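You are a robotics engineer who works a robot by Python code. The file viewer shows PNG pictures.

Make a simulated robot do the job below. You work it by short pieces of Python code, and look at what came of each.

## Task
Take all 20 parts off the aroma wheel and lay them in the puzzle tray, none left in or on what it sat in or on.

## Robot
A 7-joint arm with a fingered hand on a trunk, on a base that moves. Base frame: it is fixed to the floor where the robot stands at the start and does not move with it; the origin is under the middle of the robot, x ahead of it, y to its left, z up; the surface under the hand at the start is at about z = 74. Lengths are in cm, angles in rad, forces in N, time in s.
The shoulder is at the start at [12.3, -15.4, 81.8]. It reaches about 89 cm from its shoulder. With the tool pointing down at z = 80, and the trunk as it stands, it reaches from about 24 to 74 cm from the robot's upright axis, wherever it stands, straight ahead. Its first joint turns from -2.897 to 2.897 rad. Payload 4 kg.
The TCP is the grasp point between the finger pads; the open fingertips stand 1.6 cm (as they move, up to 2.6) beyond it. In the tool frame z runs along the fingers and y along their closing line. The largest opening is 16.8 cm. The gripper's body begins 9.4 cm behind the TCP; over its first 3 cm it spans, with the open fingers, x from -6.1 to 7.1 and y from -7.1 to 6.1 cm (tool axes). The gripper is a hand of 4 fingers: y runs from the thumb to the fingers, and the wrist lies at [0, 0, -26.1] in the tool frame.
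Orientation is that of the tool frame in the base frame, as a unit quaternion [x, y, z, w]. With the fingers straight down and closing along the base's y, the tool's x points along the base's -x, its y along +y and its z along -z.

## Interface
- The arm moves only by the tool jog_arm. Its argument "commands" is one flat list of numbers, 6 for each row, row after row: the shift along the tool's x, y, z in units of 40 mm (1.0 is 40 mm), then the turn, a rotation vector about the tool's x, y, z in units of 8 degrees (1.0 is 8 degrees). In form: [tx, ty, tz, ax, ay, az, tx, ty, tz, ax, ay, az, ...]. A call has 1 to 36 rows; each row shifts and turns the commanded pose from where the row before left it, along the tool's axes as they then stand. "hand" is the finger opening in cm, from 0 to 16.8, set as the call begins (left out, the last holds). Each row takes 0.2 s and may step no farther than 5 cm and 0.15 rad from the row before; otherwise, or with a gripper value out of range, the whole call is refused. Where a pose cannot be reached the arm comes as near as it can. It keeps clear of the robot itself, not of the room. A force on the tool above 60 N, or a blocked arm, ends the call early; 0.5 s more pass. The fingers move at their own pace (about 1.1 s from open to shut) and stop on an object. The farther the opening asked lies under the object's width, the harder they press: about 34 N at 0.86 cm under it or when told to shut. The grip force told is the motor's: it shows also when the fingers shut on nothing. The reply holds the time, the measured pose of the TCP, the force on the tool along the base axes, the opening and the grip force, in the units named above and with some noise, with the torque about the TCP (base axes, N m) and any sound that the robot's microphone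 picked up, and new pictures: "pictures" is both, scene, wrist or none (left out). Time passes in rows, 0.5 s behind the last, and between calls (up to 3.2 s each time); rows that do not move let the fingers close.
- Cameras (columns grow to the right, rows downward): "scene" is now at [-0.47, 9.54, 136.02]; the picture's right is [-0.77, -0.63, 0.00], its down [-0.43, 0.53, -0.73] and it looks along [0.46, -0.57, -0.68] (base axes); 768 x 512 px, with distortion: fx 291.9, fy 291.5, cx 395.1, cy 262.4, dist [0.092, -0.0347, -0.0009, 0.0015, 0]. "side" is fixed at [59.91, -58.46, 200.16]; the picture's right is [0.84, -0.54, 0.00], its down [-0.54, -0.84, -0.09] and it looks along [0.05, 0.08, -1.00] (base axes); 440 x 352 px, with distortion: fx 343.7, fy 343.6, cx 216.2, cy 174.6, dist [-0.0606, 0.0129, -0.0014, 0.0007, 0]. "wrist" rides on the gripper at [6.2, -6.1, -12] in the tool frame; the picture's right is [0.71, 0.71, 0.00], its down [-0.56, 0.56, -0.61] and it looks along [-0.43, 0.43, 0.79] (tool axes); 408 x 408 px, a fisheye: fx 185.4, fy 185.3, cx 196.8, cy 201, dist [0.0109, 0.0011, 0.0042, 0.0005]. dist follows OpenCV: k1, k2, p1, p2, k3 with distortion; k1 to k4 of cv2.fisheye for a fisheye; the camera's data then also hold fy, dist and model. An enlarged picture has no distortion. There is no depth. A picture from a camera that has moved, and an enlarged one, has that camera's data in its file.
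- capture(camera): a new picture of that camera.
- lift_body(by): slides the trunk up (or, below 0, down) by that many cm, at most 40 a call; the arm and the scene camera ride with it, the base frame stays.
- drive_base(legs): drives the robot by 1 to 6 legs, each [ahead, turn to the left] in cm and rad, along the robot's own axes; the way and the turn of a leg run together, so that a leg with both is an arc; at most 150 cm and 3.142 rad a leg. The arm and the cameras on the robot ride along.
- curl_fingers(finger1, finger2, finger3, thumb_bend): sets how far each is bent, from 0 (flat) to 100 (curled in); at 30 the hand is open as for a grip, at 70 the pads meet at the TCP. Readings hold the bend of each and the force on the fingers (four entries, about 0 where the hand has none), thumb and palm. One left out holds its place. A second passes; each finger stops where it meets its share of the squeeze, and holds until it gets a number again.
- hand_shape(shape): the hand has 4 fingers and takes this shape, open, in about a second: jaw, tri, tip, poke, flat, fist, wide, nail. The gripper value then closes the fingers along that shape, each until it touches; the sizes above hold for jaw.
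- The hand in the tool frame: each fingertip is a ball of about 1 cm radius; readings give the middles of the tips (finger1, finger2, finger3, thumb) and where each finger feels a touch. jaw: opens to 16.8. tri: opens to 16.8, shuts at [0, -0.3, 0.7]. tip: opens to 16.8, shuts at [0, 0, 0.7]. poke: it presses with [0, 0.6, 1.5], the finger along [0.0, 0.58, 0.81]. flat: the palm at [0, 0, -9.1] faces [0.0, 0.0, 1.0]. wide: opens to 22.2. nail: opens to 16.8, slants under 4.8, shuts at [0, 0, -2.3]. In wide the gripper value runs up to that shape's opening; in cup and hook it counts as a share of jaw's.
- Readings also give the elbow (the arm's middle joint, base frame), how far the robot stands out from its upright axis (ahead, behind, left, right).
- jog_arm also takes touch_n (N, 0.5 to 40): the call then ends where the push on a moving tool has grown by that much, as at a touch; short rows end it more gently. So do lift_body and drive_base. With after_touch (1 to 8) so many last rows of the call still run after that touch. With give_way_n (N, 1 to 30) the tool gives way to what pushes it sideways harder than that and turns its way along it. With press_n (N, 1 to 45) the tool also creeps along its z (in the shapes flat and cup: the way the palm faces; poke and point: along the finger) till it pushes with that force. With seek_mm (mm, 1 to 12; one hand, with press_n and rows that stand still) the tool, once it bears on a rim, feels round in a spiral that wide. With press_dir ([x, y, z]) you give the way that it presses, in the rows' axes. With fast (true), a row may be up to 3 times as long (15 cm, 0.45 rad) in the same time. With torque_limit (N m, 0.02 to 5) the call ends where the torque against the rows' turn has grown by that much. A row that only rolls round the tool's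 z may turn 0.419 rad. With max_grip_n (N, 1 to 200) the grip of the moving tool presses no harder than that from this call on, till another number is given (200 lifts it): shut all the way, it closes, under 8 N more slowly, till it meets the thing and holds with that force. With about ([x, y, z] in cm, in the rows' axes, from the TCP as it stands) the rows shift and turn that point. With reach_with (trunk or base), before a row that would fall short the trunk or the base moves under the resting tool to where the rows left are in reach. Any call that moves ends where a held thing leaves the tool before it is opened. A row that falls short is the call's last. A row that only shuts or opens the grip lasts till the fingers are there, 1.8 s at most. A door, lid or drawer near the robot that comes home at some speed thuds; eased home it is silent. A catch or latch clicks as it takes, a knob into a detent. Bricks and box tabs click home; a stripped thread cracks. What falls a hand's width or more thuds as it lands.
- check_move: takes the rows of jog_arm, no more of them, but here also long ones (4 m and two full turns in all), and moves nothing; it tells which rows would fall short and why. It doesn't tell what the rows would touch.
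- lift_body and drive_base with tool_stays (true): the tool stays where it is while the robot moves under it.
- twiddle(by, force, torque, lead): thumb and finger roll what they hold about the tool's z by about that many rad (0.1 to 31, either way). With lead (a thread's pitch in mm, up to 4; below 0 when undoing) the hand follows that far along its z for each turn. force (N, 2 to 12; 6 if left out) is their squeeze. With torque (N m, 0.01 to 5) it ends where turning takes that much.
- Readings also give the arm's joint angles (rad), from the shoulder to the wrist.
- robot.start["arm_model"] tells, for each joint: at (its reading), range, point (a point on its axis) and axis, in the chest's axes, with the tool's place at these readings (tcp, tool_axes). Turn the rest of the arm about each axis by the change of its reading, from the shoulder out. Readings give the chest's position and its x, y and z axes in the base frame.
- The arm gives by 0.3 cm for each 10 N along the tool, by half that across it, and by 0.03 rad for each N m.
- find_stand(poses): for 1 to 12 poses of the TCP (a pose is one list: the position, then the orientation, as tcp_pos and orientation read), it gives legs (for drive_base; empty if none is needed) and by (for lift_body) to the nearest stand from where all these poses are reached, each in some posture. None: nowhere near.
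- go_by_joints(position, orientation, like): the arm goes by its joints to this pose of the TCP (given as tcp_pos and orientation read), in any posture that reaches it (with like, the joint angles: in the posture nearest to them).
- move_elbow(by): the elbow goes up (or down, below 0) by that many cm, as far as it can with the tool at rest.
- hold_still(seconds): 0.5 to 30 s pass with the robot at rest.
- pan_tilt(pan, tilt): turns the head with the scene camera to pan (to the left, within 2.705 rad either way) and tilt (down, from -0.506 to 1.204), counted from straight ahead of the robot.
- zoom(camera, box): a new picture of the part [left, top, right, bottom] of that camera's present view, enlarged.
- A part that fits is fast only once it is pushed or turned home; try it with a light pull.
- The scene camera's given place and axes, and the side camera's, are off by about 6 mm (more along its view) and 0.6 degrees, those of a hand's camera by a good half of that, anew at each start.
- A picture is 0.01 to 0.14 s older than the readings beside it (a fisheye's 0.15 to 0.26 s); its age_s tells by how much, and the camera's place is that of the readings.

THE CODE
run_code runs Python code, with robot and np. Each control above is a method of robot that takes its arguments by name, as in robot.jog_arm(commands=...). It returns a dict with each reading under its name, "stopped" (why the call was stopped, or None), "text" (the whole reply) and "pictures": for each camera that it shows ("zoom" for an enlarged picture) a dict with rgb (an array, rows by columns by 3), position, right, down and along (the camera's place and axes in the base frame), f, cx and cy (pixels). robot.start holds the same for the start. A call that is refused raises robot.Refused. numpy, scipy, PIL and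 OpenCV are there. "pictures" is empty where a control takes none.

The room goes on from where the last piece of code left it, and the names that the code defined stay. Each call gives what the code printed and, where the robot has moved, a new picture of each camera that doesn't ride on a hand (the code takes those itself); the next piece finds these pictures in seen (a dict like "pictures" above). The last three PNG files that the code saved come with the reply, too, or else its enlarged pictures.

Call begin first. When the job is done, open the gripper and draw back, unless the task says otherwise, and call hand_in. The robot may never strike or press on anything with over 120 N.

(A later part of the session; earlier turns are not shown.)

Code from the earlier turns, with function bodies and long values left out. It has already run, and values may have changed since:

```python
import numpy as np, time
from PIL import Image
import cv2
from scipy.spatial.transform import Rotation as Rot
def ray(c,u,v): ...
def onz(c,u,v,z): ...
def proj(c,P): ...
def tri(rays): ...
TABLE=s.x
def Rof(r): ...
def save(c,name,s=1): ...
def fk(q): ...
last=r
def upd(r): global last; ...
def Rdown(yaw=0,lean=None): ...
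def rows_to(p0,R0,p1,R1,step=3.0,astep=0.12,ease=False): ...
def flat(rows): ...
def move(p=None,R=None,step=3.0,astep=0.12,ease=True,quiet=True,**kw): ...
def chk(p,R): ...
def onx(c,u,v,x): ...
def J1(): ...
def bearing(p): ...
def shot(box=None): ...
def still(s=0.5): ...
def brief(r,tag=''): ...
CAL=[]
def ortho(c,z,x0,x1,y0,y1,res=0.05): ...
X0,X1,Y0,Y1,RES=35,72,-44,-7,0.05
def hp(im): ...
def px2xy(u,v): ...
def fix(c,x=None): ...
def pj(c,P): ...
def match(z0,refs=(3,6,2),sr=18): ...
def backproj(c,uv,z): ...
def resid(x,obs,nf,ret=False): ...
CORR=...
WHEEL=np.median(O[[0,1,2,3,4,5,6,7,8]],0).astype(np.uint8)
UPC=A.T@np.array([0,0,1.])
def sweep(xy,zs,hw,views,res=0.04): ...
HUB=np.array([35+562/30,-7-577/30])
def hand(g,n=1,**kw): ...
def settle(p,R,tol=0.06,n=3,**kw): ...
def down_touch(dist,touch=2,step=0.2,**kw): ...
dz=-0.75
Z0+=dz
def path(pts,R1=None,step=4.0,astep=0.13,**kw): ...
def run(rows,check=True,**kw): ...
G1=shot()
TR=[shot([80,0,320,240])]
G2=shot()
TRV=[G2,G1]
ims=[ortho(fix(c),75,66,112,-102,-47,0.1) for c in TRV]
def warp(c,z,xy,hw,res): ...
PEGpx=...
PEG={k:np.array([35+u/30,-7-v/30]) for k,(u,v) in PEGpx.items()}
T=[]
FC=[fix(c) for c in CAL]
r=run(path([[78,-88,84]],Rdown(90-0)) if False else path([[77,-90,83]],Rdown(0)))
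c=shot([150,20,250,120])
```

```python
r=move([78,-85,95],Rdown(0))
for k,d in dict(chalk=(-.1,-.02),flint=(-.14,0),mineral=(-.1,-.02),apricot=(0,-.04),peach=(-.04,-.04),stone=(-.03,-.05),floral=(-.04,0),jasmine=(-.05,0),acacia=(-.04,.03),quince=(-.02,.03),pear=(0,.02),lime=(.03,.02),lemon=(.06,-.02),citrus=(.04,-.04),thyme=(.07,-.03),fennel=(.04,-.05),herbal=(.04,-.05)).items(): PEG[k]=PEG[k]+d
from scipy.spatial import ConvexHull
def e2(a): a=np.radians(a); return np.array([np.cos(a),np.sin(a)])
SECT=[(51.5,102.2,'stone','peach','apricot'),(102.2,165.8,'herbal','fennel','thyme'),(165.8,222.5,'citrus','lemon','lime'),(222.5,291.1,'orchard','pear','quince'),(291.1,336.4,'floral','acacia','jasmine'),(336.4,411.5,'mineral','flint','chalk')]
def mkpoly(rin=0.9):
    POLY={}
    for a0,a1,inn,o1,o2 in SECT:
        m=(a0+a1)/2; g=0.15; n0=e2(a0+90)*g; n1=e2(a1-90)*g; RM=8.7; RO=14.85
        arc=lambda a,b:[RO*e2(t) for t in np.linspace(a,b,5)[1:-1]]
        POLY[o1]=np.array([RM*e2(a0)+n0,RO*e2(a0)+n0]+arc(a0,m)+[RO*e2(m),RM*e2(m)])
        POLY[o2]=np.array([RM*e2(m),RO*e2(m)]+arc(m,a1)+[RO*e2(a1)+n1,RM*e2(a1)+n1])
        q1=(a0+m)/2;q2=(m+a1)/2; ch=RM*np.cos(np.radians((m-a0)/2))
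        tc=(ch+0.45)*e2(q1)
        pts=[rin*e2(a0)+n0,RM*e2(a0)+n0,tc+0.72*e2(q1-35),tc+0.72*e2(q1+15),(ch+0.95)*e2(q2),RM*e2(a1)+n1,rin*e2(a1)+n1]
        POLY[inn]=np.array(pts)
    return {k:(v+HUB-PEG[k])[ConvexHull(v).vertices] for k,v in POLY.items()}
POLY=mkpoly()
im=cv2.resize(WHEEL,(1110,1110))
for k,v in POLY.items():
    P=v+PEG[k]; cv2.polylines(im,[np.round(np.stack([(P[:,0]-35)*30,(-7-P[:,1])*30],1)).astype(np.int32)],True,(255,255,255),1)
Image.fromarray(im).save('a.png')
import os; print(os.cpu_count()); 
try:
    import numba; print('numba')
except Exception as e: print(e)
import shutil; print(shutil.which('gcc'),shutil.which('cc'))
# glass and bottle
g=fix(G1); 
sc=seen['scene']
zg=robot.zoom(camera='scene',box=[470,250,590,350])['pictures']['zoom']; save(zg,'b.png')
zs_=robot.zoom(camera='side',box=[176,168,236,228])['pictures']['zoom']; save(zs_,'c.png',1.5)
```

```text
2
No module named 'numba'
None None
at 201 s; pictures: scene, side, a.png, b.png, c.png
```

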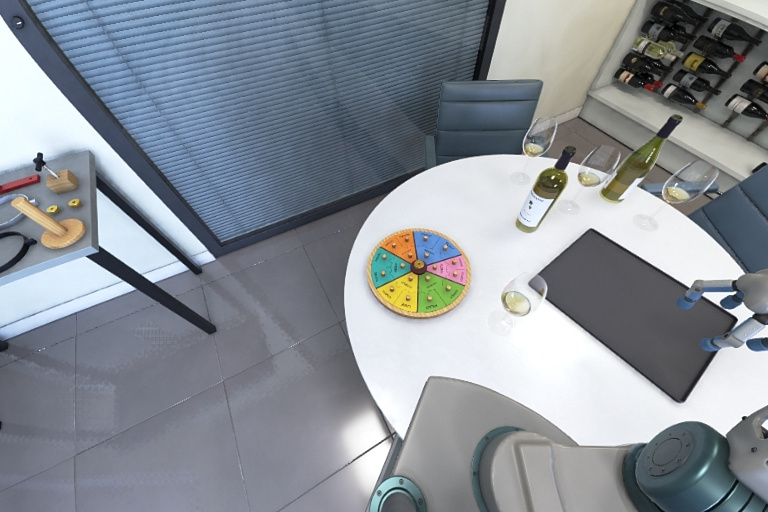

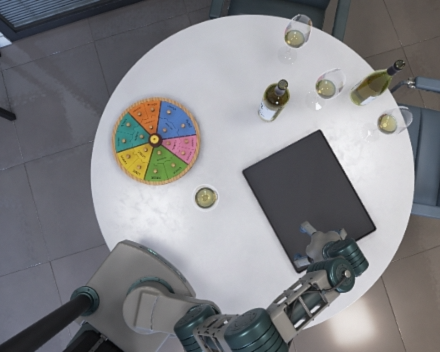

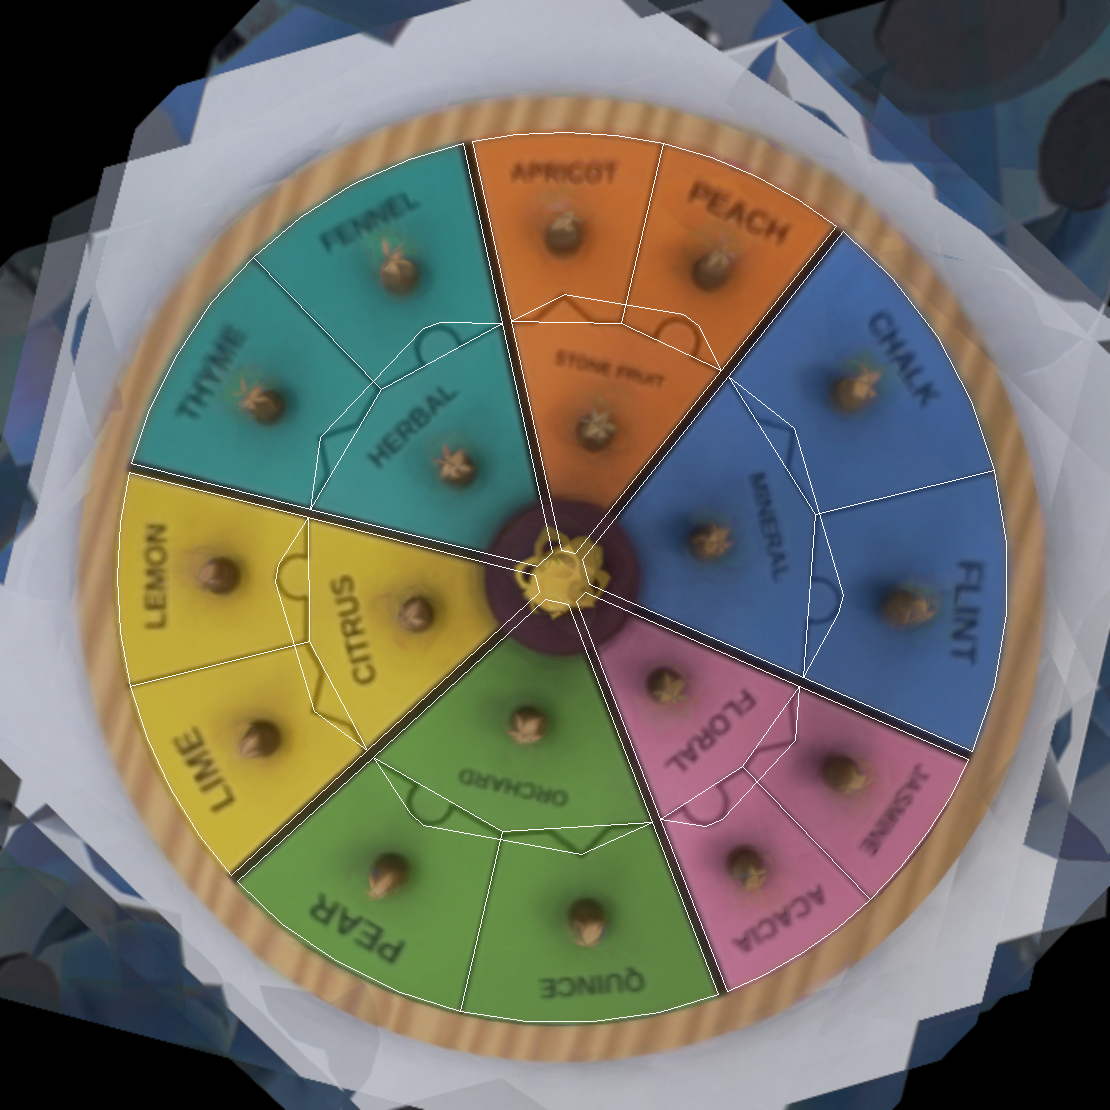

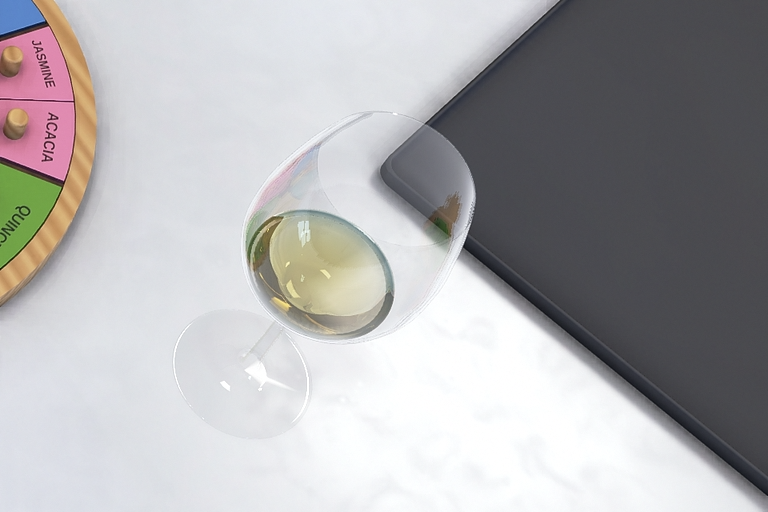

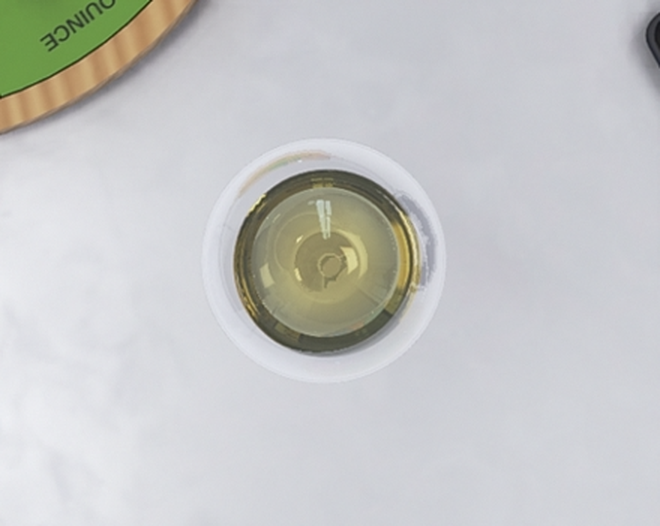

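```python
f=onz(zg,242,374,74.3); o,d=ray(zg,395,179); t=((f-o)[:2]@d[:2])/(d[:2]@d[:2]); print('foot',f,'rim',o+d*t)
print(onz(zs_,330/1.5,265/1.5,76), np.linalg.norm(onz(zs_,201/1.5,260/1.5,88)-onz(zs_,446/1.5,260/1.5,88)))
print('foot wrist',onz(fix(TR[0]),566/2,84/2,74.3))
open('pack.py','w').write('''
import numpy as np, time
from scipy.optimize import minimize
class Pack:
    def __init__(s,polys,half,centres,rmax,wallextra,gap):
        n=len(polys); m=max(len(p) for p in polys)
        s.V=np.array([np.vstack([p]+[p[-1:]]*(m-len(p))) for p in polys])
        N=[];O=[]
        for p in polys:
            e=np.roll(p,-1,0)-p; nn=np.stack([e[:,1],-e[:,0]],1); nn/=np.linalg.norm(nn,axis=1)[:,None]; o=(nn*p).sum(1)
            N.append(np.vstack([nn]+[nn[-1:]]*(m-len(p)))); O.append(np.r_[o,[o[-1]]*(m-len(p))])
        s.N=np.array(N); s.O=np.array(O); s.n=n; s.half=np.array(half); s.C=np.array(centres); s.rmax=np.array(rmax); s.we=np.array(wallextra); s.gap=gap
        s.I,s.J=np.triu_indices(n,1); s.rad=np.linalg.norm(s.V,axis=2).max(1); s.free=np.ones(n,bool)
    def world(s,X):
        c,si=np.cos(X[:,2]/3),np.sin(X[:,2]/3); R=np.stack([np.stack([c,si],1),np.stack([-si,c],1)],1)
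        return s.V@R+X[:,None,:2], s.N@R
    def sep(s,X,W,N):
        k=np.linalg.norm(X[s.I,:2]-X[s.J,:2],axis=1)<s.rad[s.I]+s.rad[s.J]+s.gap
        I,J=s.I[k],s.J[k]; A=np.r_[I,J]; B=np.r_[J,I]
        D=N[A]@(W[B]-X[A,None,:2]).transpose(0,2,1)-s.O[A][:,:,None]
        vi=D.argmin(2); dm=D.min(2); ei=dm.argmax(1); ar=np.arange(len(A)); d=dm[ar,ei]; vi=vi[ar,ei]
        h=len(I); pick=np.where(d[:h]>=d[h:],ar[:h],ar[h:])
        return A[pick],B[pick],d[pick],ei[pick],vi[pick]
    def f(s,x,per=False):
        X=x.reshape(-1,3); W,N=s.world(X); G=np.zeros_like(X)
        A,B,d,ei,vi=s.sep(X,W,N); k=d<s.gap; A,B,d,ei,vi=A[k],B[k],d[k],ei[k],vi[k]
        v=s.gap-d; nn=N[A,ei]; P=W[B,vi]; cr=lambda a,b:a[...,0]*b[...,1]-a[...,1]*b[...,0]
        np.add.at(G,B,-2*v[:,None]*np.c_[nn,cr(P-X[B,:2],nn)/3]); np.add.at(G,A,2*v[:,None]*np.c_[nn,cr(P-X[A,:2],nn)/3])
        E=np.bincount(A,v*v/2,s.n)+np.bincount(B,v*v/2,s.n)
        w=np.maximum(np.abs(W)-(s.half-s.gap*0.9-s.we[:,None,None]),0)*np.sign(W)
        E=E+(w*w).sum((1,2)); G[:,:2]+=2*w.sum(1); G[:,2]+=2*cr(W-X[:,None,:2],w).sum(1)/3
        dd=X[:,:2]-s.C; r=np.linalg.norm(dd,axis=1); u=np.maximum(r-s.rmax,0); E=E+u*u; G[:,:2]+=2*(u/r)[:,None]*dd
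        G[~s.free]=0
        if per: return E
        return E.sum(),G.ravel()
    def opt(s,X,it=80):
        r=minimize(s.f,X.ravel(),jac=True,method='L-BFGS-B',options=dict(maxiter=it,maxfun=it*2)); return r.x.reshape(-1,3),r.fun
    def search(s,X,T,rng,temp=0.02):
        X,E=s.opt(X,200); best=(E,X.copy()); t0=time.time(); n=0
        while time.time()-t0<T and best[0]>1e-4:
            Y=X.copy(); e=(s.f(X.ravel(),True)+E/s.n*0.5)*s.free; i=rng.choice(s.n,p=e/e.sum()); u=rng.random()
            if u<0.45:
                j=rng.choice(np.where(s.free)[0]); Y[[i,j],:2]=Y[[j,i],:2]; idx=[i,j]
            elif u<0.75: idx=[i]; Y[i,2]+=3*rng.uniform(0.7,5.6)
            else:
                idx=[i]; Y[i,:2]=rng.uniform(-1,1,2)*(s.half-3)
            if u<0.45 or u>=0.75:
                for k in idx:
                    a=rng.uniform(0,6.28)*3+np.arange(8)*3*np.pi/4; es=[]
                    for t in a: Y[k,2]=t; es.append(s.f(Y.ravel())[0])
                    Y[k,2]=a[np.argmin(es)]
            Y,F=s.opt(Y,35)
            if F<E*1.6+0.3: Y,F=s.opt(Y,90)
            n+=1
            if F<E+temp*E*rng.exponential():
                X,E=Y,F
                if E<best[0]: best=(E,X.copy())
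        return best[1],best[0],n
''')
import sys; sys.path.insert(0,'.')
import pack
TC=np.array([88.95,-74.95]); TA=np.radians(-4.1); TRm=np.array([[np.cos(TA),-np.sin(TA)],[np.sin(TA),np.cos(TA)]]); HALF=np.array([16.15,20.65])
to_t=lambda p:(np.array(p)-TC)@TRm
from_t=lambda p:np.array(p)@TRm.T+TC
circ=lambda r:np.array([r/np.cos(np.pi/8)*e2(a) for a in np.arange(0,360,45)])
J1A=J1(); J1B=TABLE[:2]+55.5*e2(228); print(J1A,J1B)
NAMES=list(POLY)+['cap','nut']; PH2=['pear','quince','acacia','jasmine','lime','lemon']
def mkpack(gap):
    polys=[POLY[k] for k in NAMES[:-2]]+[circ(2.55),circ(1.45)]
    return pack.Pack(polys,HALF,[to_t(J1B if k in PH2 else J1A) for k in NAMES],[68.7]*20,[0]*18+[0.7,0.7],gap)
def drawpack(X,pk,name):
    W,_=pk.world(X); im=np.full((880,700,3),255,np.uint8); f=lambda P:np.round(np.c_[350+P[:,0]*20,440-P[:,1]*20]).astype(np.int32)
    cv2.polylines(im,[f(HALF*np.array([[1,1],[1,-1],[-1,-1],[-1,1]]))],True,(0,0,0),2)
    for k,w,x in zip(NAMES,W,X):
        cv2.fillPoly(im,[f(w)],(255,190,120) if k in PH2 else (150,190,255)); q=f(x[None,:2])[0]; cv2.circle(im,tuple(map(int,q)),13,(90,60,0),1); cv2.putText(im,k,(int(q[0])-25,int(q[1])-16),0,0.5,(0,0,0),1)
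    Image.fromarray(im).save(name)
rng=np.random.default_rng(0); pk=mkpack(1.0)
cells=np.array([[x,y] for x in (12,4,-4,-12) for y in (-16,-8,0,8,16)],float)
def init():
    order=PH2+[k for k in rng.permutation(NAMES) if k not in PH2]; X=np.zeros((20,3))
    for k,c in zip(order,cells): X[NAMES.index(k)]=[*c,rng.uniform(0,19)]
    return X
XB,EB,n=pk.search(init(),40,rng); print(EB,n); A,B,d,_,_=pk.sep(XB,*pk.world(XB)); print(d.min()); drawpack(XB,pk,'a.png')
```

```text
foot [ 57.73 -54.65  74.3 ] rim [ 57.73 -54.48  96.89]
[ 58.49 -53.85  76.  ] 9.126902190182765
foot wrist [ 57.45 -54.88  74.3 ]
[ 26.55 -72.21] [ 41.96 -95.24]
2.0248821693864526e-10 0
0.9999925916968677
at 201 s; pictures: a.png
```

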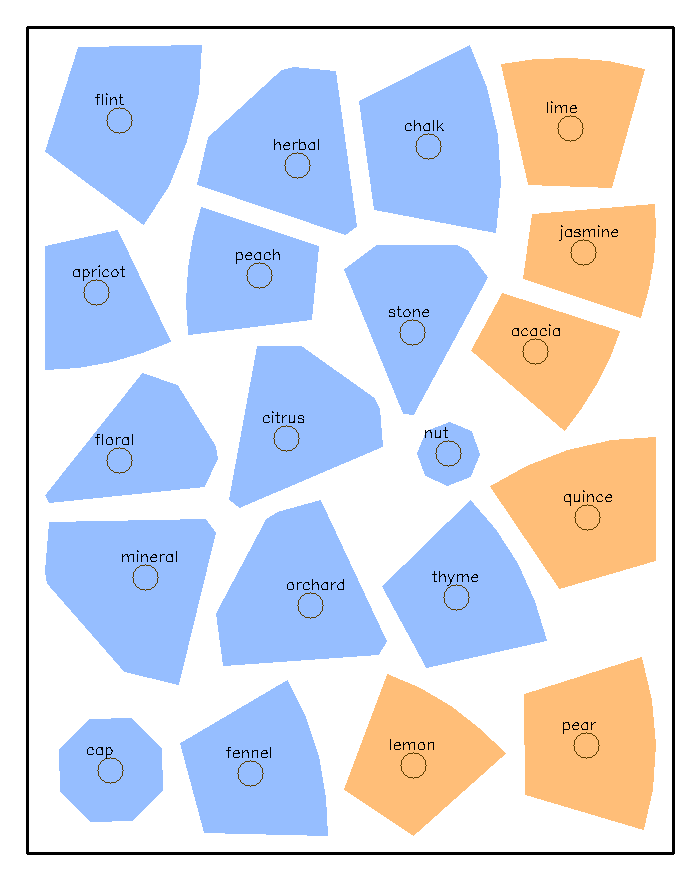

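```python
PH2=[]
def mkpack(gap,rmax=69.2):
    polys=[POLY[k] for k in NAMES[:-2]]+[circ(2.55),circ(1.45)]
    return pack.Pack(polys,HALF,[to_t(J1A)]*20,[rmax]*20,[0]*18+[0.5,0.5],gap)
X=XB.copy(); RESL={}
t0=time.time()
for gap in (1.0,1.1,1.2,1.3):
    pk=mkpack(gap); X,E,n=pk.search(X,20,rng); A,B,d,_,_=pk.sep(X,*pk.world(X)); print(gap,E,n,d.min(),np.linalg.norm(from_t(X[:,:2])-J1A,axis=1).max()); RESL[gap]=(X.copy(),E)
    if E>0.01 or time.time()-t0>45: break
drawpack(X,pk,'a.png')
```

```text
1.0 1.441704510165472 265 0.7148856903305343 69.39227761704662
at 201 s; pictures: a.png
```

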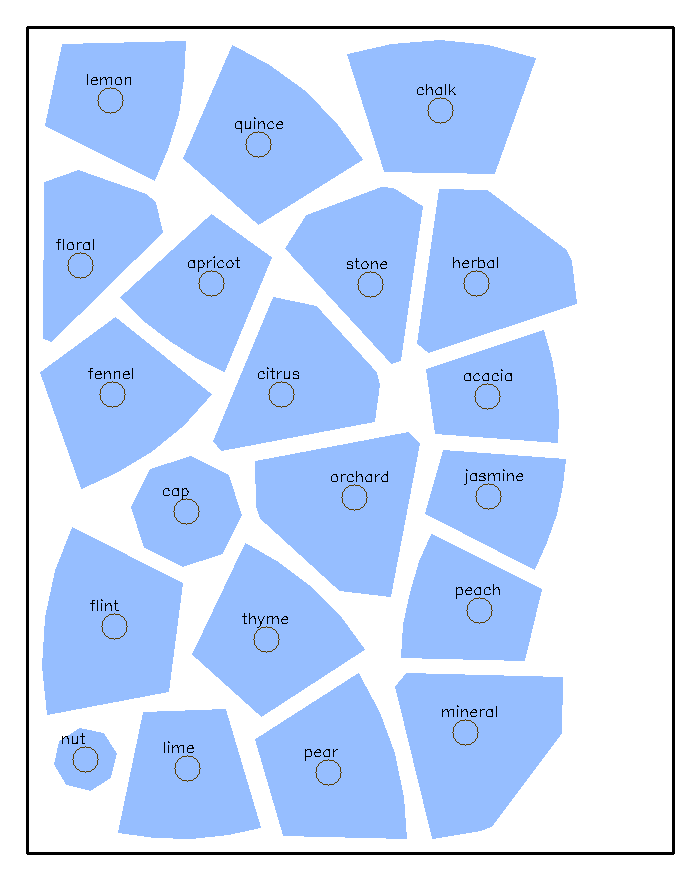

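```python
PH2=['pear','quince','acacia','jasmine','lime']
J1B=TABLE[:2]+55.5*e2(230)
print({k:round(np.linalg.norm(PEG[k]-J1B),1) for k in PH2})
def mkpack(gap,rmax=68.0):
    polys=[POLY[k] for k in NAMES[:-2]]+[circ(2.55),circ(1.45)]
    return pack.Pack(polys,HALF,[to_t(J1B if k in PH2 else J1A) for k in NAMES],[rmax]*20,[0]*18+[0.3,0.3],gap)
X=XB.copy(); RESL={}
t0=time.time()
for gap in (1.2,1.3,1.4,1.5):
    pk=mkpack(gap); X,E,n=pk.search(X,40,rng); A,B,d,_,_=pk.sep(X,*pk.world(X)); print(gap,E,n,d.min()); RESL[gap]=(X.copy(),E)
    if E>0.05 or time.time()-t0>60: break
drawpack(X,pk,'a.png')
```

```text
{'pear': np.float64(60.6), 'quince': np.float64(60.0), 'acacia': np.float64(62.8), 'jasmine': np.float64(66.7), 'lime': np.float64(64.9)}
1.2 2.0089304065608403e-10 31 1.1999899099624831
1.3 4.105005760566916e-05 35 1.2974455162873317
1.4 0.02203896385629985 661 1.3374112087346433
1.5 0.29546808944638936 874 1.3057341024254523
at 201 s; pictures: a.png
```

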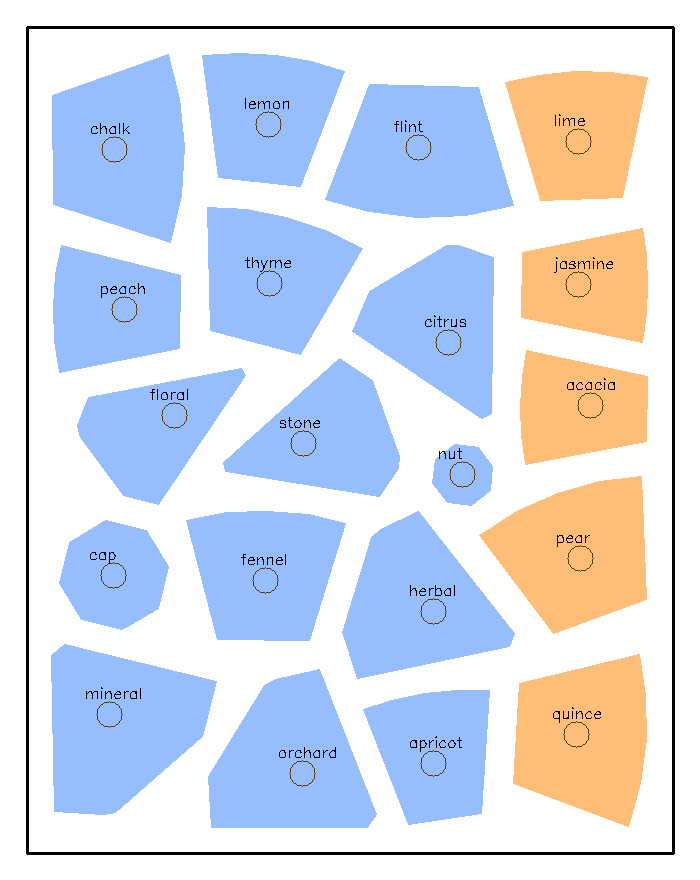

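```python
XL=X.copy()
GOAL={k:(from_t(x[:2]),float((np.degrees(x[2]/3+TA)+180)%360-180)) for k,x in zip(NAMES,XL)}
for k,(p,a) in GOAL.items(): print(k,p,round(a),round(np.linalg.norm(p-(J1B if k in PH2 else J1A)),1))
def curyaw():
    y=Rof(last).apply([0,1,0]); cur=np.degrees(np.arctan2(-y[0],y[1]))
    return cur-360*np.round((cur-(bearing(last['tcp_pos'])-85-np.degrees(last['joint angles'][6])))/360)
def path(pts,yaw=None,step=4.0,astep=0.14,ease=True):
    """polyline, tool straight down, unwrapped yaw spread along it"""
    p0=np.array(last['tcp_pos']);R0=Rof(last); y0=curyaw(); yaw=y0 if yaw is None else yaw
    P=np.vstack([p0]+[np.array(p,float) for p in pts]); L=np.r_[0,np.cumsum(np.linalg.norm(np.diff(P,axis=0),axis=1)+1e-6)]
    n=max(1,int(np.ceil(max(L[-1]/step,np.radians(abs(yaw-y0))/astep))))
    d=np.array([0.3,0.65]+[1]*(n-1)+[0.65,0.3]) if ease and n>1 else np.ones(n); s=np.r_[0,np.cumsum(d)/d.sum()]
    Q=np.stack([np.interp(s*L[-1],L,P[:,k]) for k in range(3)],1)
    Rs=[R0]+[Rdown(y0+(yaw-y0)*t) for t in s[1:]]
    return [list(Rs[i].inv().apply(Q[i+1]-Q[i])/4)+list(np.degrees((Rs[i].inv()*Rs[i+1]).as_rotvec())/8) for i in range(len(s)-1)]
def go(pts,yaw=None,step=4.0,astep=0.14,ease=True,check=True,**kw):
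    if np.ndim(pts)==1: pts=[pts]
    return run(path(pts,yaw,step,astep,ease),check=check,**kw)
print(curyaw())
ZH=106
r=go([[78,-80,ZH],[78,-58,ZH],[70,-40,ZH],[*HUB,ZH]],-60); brief(r); print(r['joint angles'])
r=go([*HUB,84],-150,hand=4.6); r=go([*HUB,82],-150,ease=False); brief(r); print(r['joint angles'])
def look(xy,z,hw=4,res=0.01,box=(150,110,250,230),name=None,rad=None):
    c=fix(shot(list(box))); im=warp(c,z,xy,hw,res).copy(); n=im.shape[0]//2
    if rad: cv2.circle(im,(n,n),int(rad/res),(255,0,0),1)
    cv2.drawMarker(im,(n,n),(255,0,0),cv2.MARKER_CROSS,12,1)
    if name: Image.fromarray(im).save(name)
    return im,c
still(); im,c=look(HUB,Z0+2.45,name='a.png',rad=1.5); save(c,'b.png',2)
```

```text
peach [ 78.15 -67.59] 110 51.8
apricot [ 91.94 -91.35] 5 68.1
stone [ 86.57 -74.93] -65 60.1
fennel [ 84.2  -81.62] -33 58.4
thyme [ 85.48 -66.85] -79 59.2
herbal [ 92.48 -83.78] 22 66.9
lemon [ 85.99 -58.9 ] -101 60.9
lime [101.39 -60.84] -120 68.1
citrus [ 94.19 -70.41] -81 67.7
pear [100.   -81.64] -134 58.5
quince [ 99.16 -90.43] 79 56.1
orchard [ 85.38 -91.39] -115 61.9
acacia [101.03 -74.08] -127 61.8
jasmine [100.85 -68.  ] 31 64.1
floral [ 80.27 -73.09] -105 53.7
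flint [ 93.41 -60.58] -91 67.9
chalk [ 78.24 -59.58] -36 53.2
mineral [ 75.95 -87.75] -69 51.8
cap [ 76.67 -80.83] -85 50.9
nut [ 94.42 -77.06] 101 68.0
0.22918372920437724
 t 205.6 p [53.8, -26.12, 105.99] q [0.5, 0.866, 0.002, -0.001] F [0.5, 0.0, 0.0] gap 9.96 grip 0.1 stop None
[-0.037, -0.897, 0.361, 1.384, -0.012, 1.393, 0.766]
 t 209.5 p [53.78, -25.98, 82.13] q [0.966, 0.257, 0.002, -0.002] F [0.3, 0.1, -1.1] gap 4.69 grip 0.1 stop None
[-0.11, -0.806, 0.696, 1.749, -0.002, 0.688, 2.311]
at 210 s; pictures: scene, side, a.png, b.png
```

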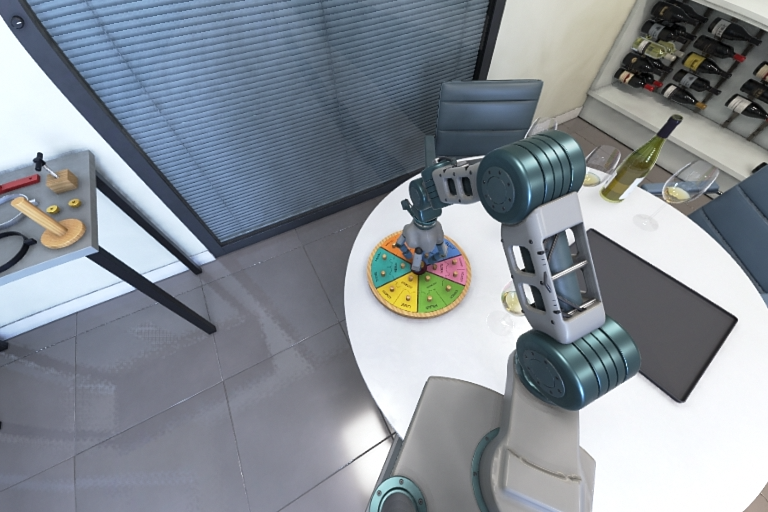

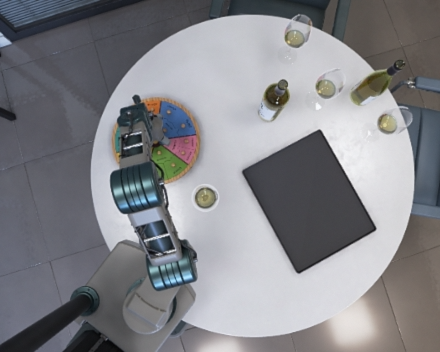

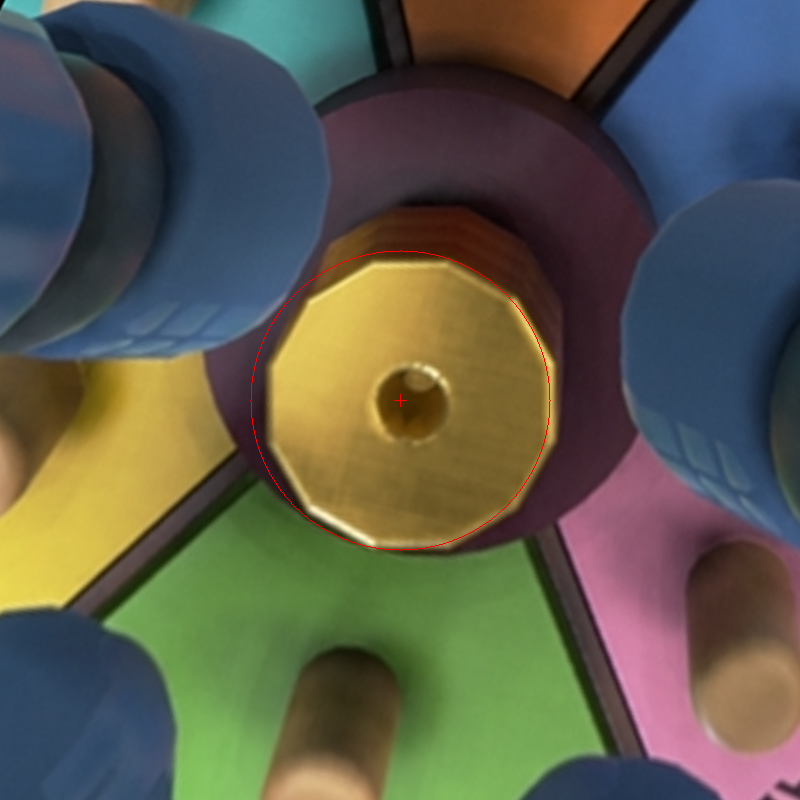

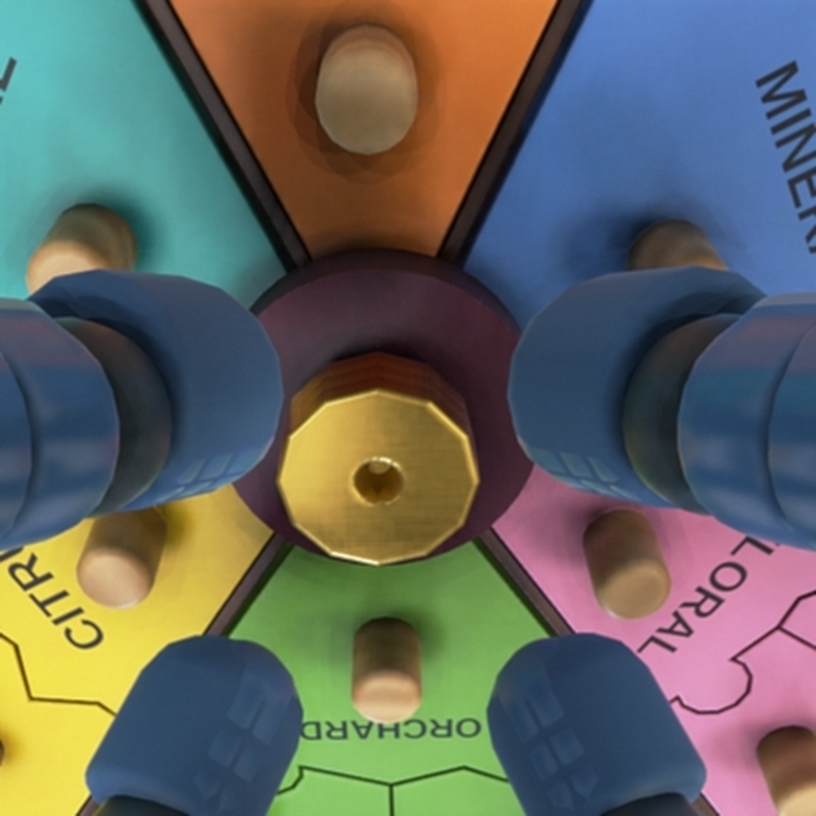

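```python
def shift(d,n=1,**kw):
    v=Rof(last).inv().apply(np.array(d,float)/n)/4
    return upd(robot.jog_arm(commands=flat([list(v)+[0,0,0]]*n),**kw))
def roll(deg,per=12,dz=0,**kw):
    """deg>0: anticlockwise seen from above; dz>0 up"""
    n=int(np.ceil(abs(deg)/per)); return upd(robot.jog_arm(commands=flat([[0,0,-dz/n/4,0,0,-deg/n/8]]*n),**kw))
NUT=HUB+[0.12,-0.04]
r=shift([*(NUT-np.array(last['tcp_pos'][:2])),-1.0],1,hand=3.9); brief(r)
r=down_touch(r['tcp_pos'][2]-79.15,2.5,0.25); brief(r)
still(); im,c=look(NUT,Z0+2.45,name='a.png',rad=1.5)
r=hand(0,6,max_grip_n=15); brief(r); print(r['fingertips'],r['finger forces'],r['wrist_torque'])
save(shot([150,130,250,230]),'b.png',2)
```

```text
t 210.6 p [53.79, -26.44, 81.23] q [0.966, 0.257, 0.002, -0.002] F [0.9, 0.2, -0.7] gap 4.31 grip 4.4 stop None
 t 212.8 p [53.73, -26.39, 79.13] q [0.966, 0.257, 0.002, -0.002] F [-0.2, 0.2, -0.1] gap 3.82 grip 0.1 stop None
 t 215.0 p [53.71, -26.34, 79.12] q [0.966, 0.258, 0.002, -0.003] F [0.1, 2.0, 0.4] gap 2.5 grip 15.1 stop None
   !! mean force: [-0.65, 1.1, 0.13]
   !! touch: [[1.5, -0.13, 0.68], [-0.02, 1.4, 0.6], [-1.5, -0.12, 0.66], [-0.01, -1.6, 0.73]]
[[2.1, 0.06, 0.64], [-0.09, 2.05, 0.62], [-2.19, 0.06, 0.55], [-0.01, -2.35, 0.69]] [13.2, 11.8, 13.5, 0.1, 17.7, 0.0] [0.04, 0.03, -0.02]
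at 215 s; pictures: scene, side, a.png, b.png
```

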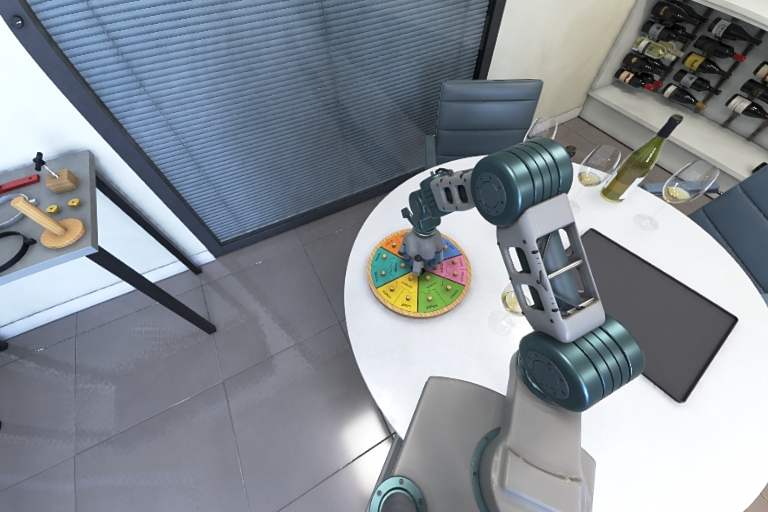

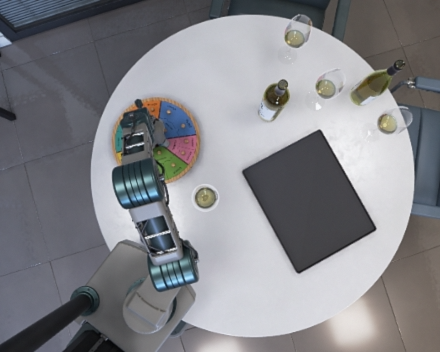

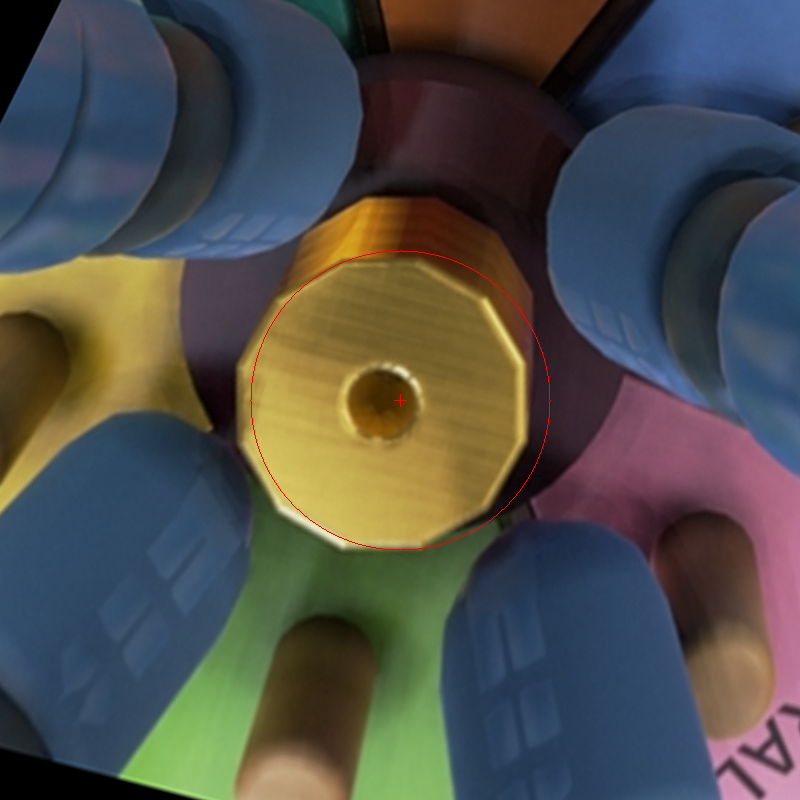

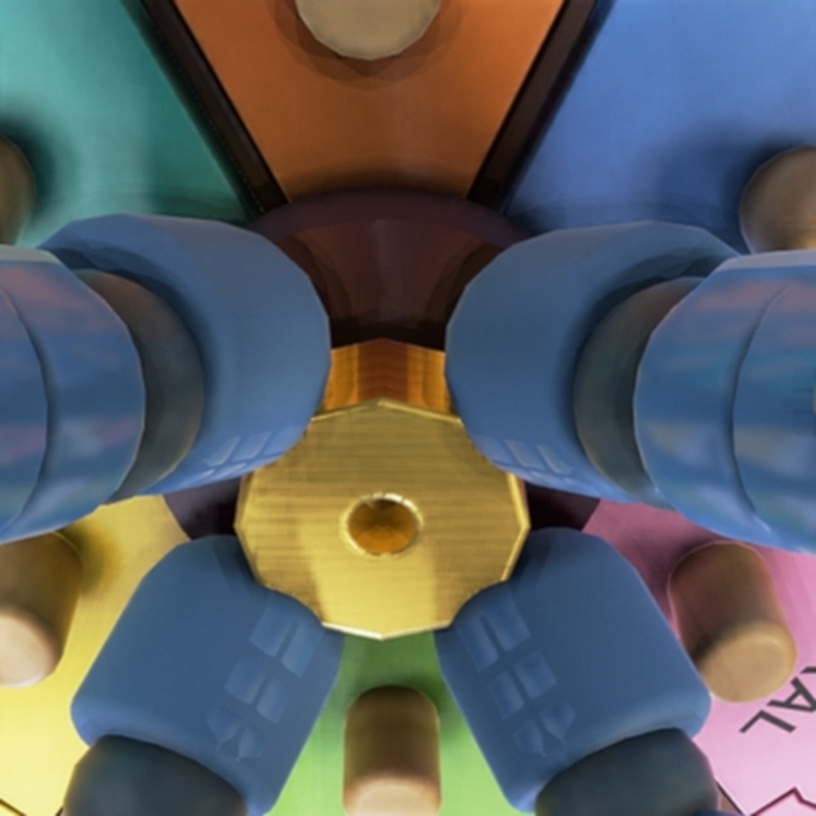

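```python
def sidez(box=(100,85,210,195)): return robot.zoom(camera='side',box=list(box))['pictures']['zoom']
def wheelpose(c=None,show=None):
    """shift and turn of the wheel from the wrist picture against the first map (rim grain and pieces)"""
    c=fix(shot([100,0,300,200])) if c is None else c
    I=ortho(c,Z0,X0,X1,Y0,Y1,RES)
    if show: Image.fromarray(np.hstack([I,(I//2+WHEEL//2)])).save(show)
    return I
r=roll(30,per=4,torque_limit=0.35); brief(r); print(r['wrist_torque'],r['fingertips'],r['finger forces'])
still(); I=wheelpose(show='a.png'); save(shot([150,130,250,230]),'b.png',2)
```

```text
t 217.1 p [53.56, -26.23, 79.08] q [0.866, 0.501, 0.003, -0.005] F [-1.1, 3.1, -0.7] gap 2.53 grip 15.3 stop None
   !! touch: [[1.51, 0.0, 0.55], [-0.07, 1.35, 0.65], [-1.5, -0.18, 0.61], [0.15, -1.61, 0.7]]
[0.08, 0.01, -0.04] [[2.1, 0.06, 0.64], [-0.09, 2.05, 0.62], [-2.19, 0.06, 0.55], [-0.01, -2.35, 0.69]] [14.6, 11.2, 12.7, 0.0, 18.1, 0.1]
at 218 s; pictures: scene, side, a.png, b.png
```

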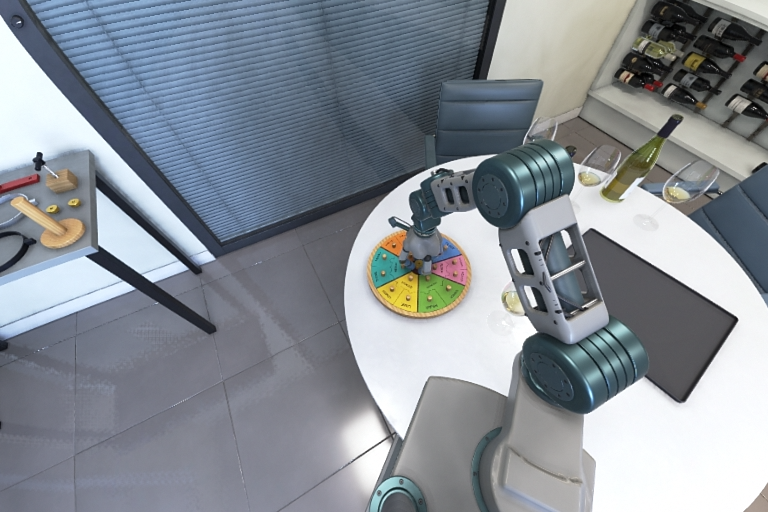

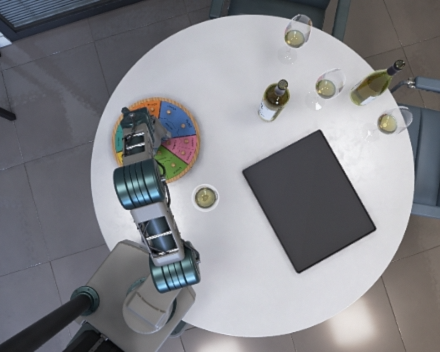

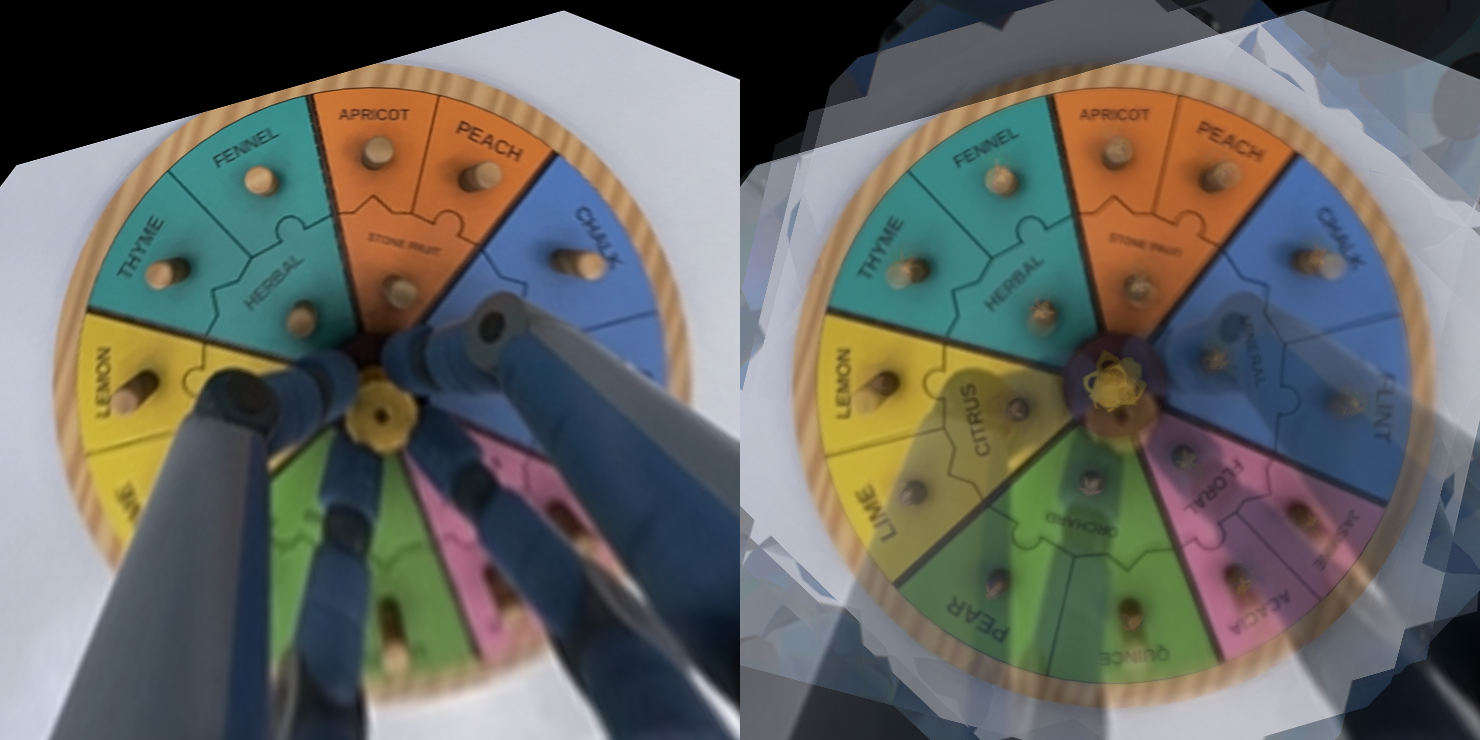

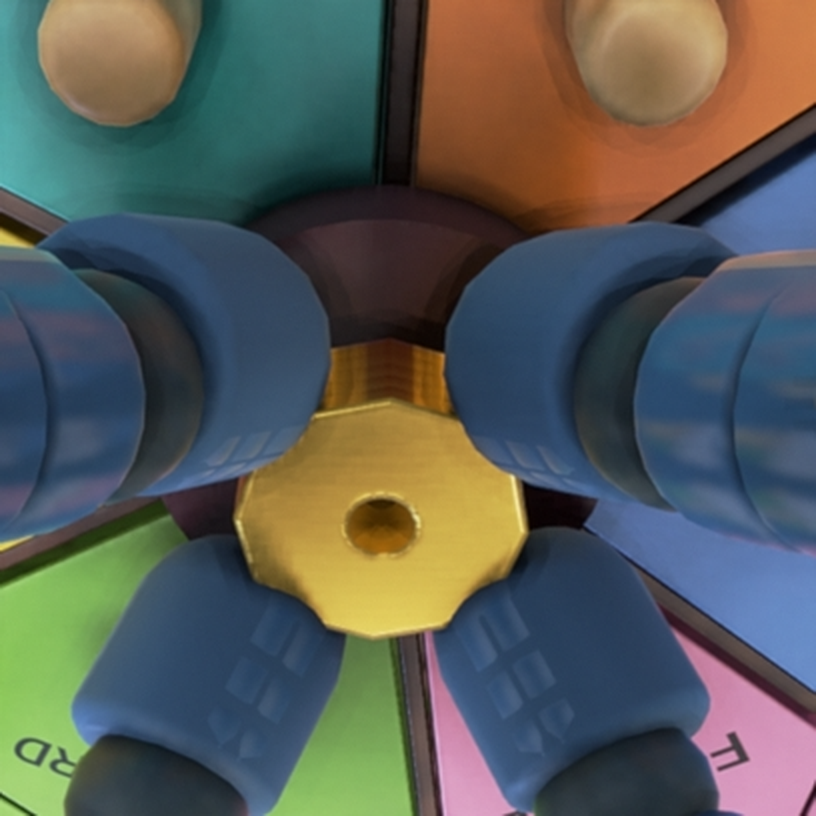

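```python
def fb(r): print('t',r['clock'],'p',r['tcp_pos'],'F',r['contact_force'],'T',r['wrist_torque'],'gap',r['finger_gap'],'j7',r['joint angles'][6],r['stopped'])
for i in range(4):
    r=roll(60,per=10,dz=0.02,torque_limit=0.35,about=[-0.04,-0.14,0]); r=still(); fb(r); print(r.get('mean force'))
    if np.linalg.norm(r['contact_force'])>8: break
I=wheelpose(show='a.png'); save(shot([150,130,250,230]),'b.png',2)
```

```text
t 219.8 p [53.69, -26.17, 79.13] F [-2.4, 3.5, 0.2] T [0.0, 0.1, -0.05] gap 2.52 j7 0.775 None
[-1.67, 2.94, 0.12]
t 222.0 p [53.58, -26.07, 79.16] F [-2.2, 2.5, 1.3] T [-0.03, 0.04, -0.04] gap 2.47 j7 -0.265 None
[-1.46, 2.23, -0.08]
t 224.2 p [53.52, -26.27, 79.01] F [0.4, 5.1, -5.0] T [0.0, -0.04, -0.01] gap 2.51 j7 -1.288 None
[0.01, 4.24, -3.03]
t 226.4 p [53.57, -26.51, 79.08] F [0.9, 2.6, -3.0] T [-0.02, -0.04, -0.03] gap 2.55 j7 -2.337 None
[1.04, 2.31, -2.74]
at 226 s; pictures: scene, side, a.png, b.png
```

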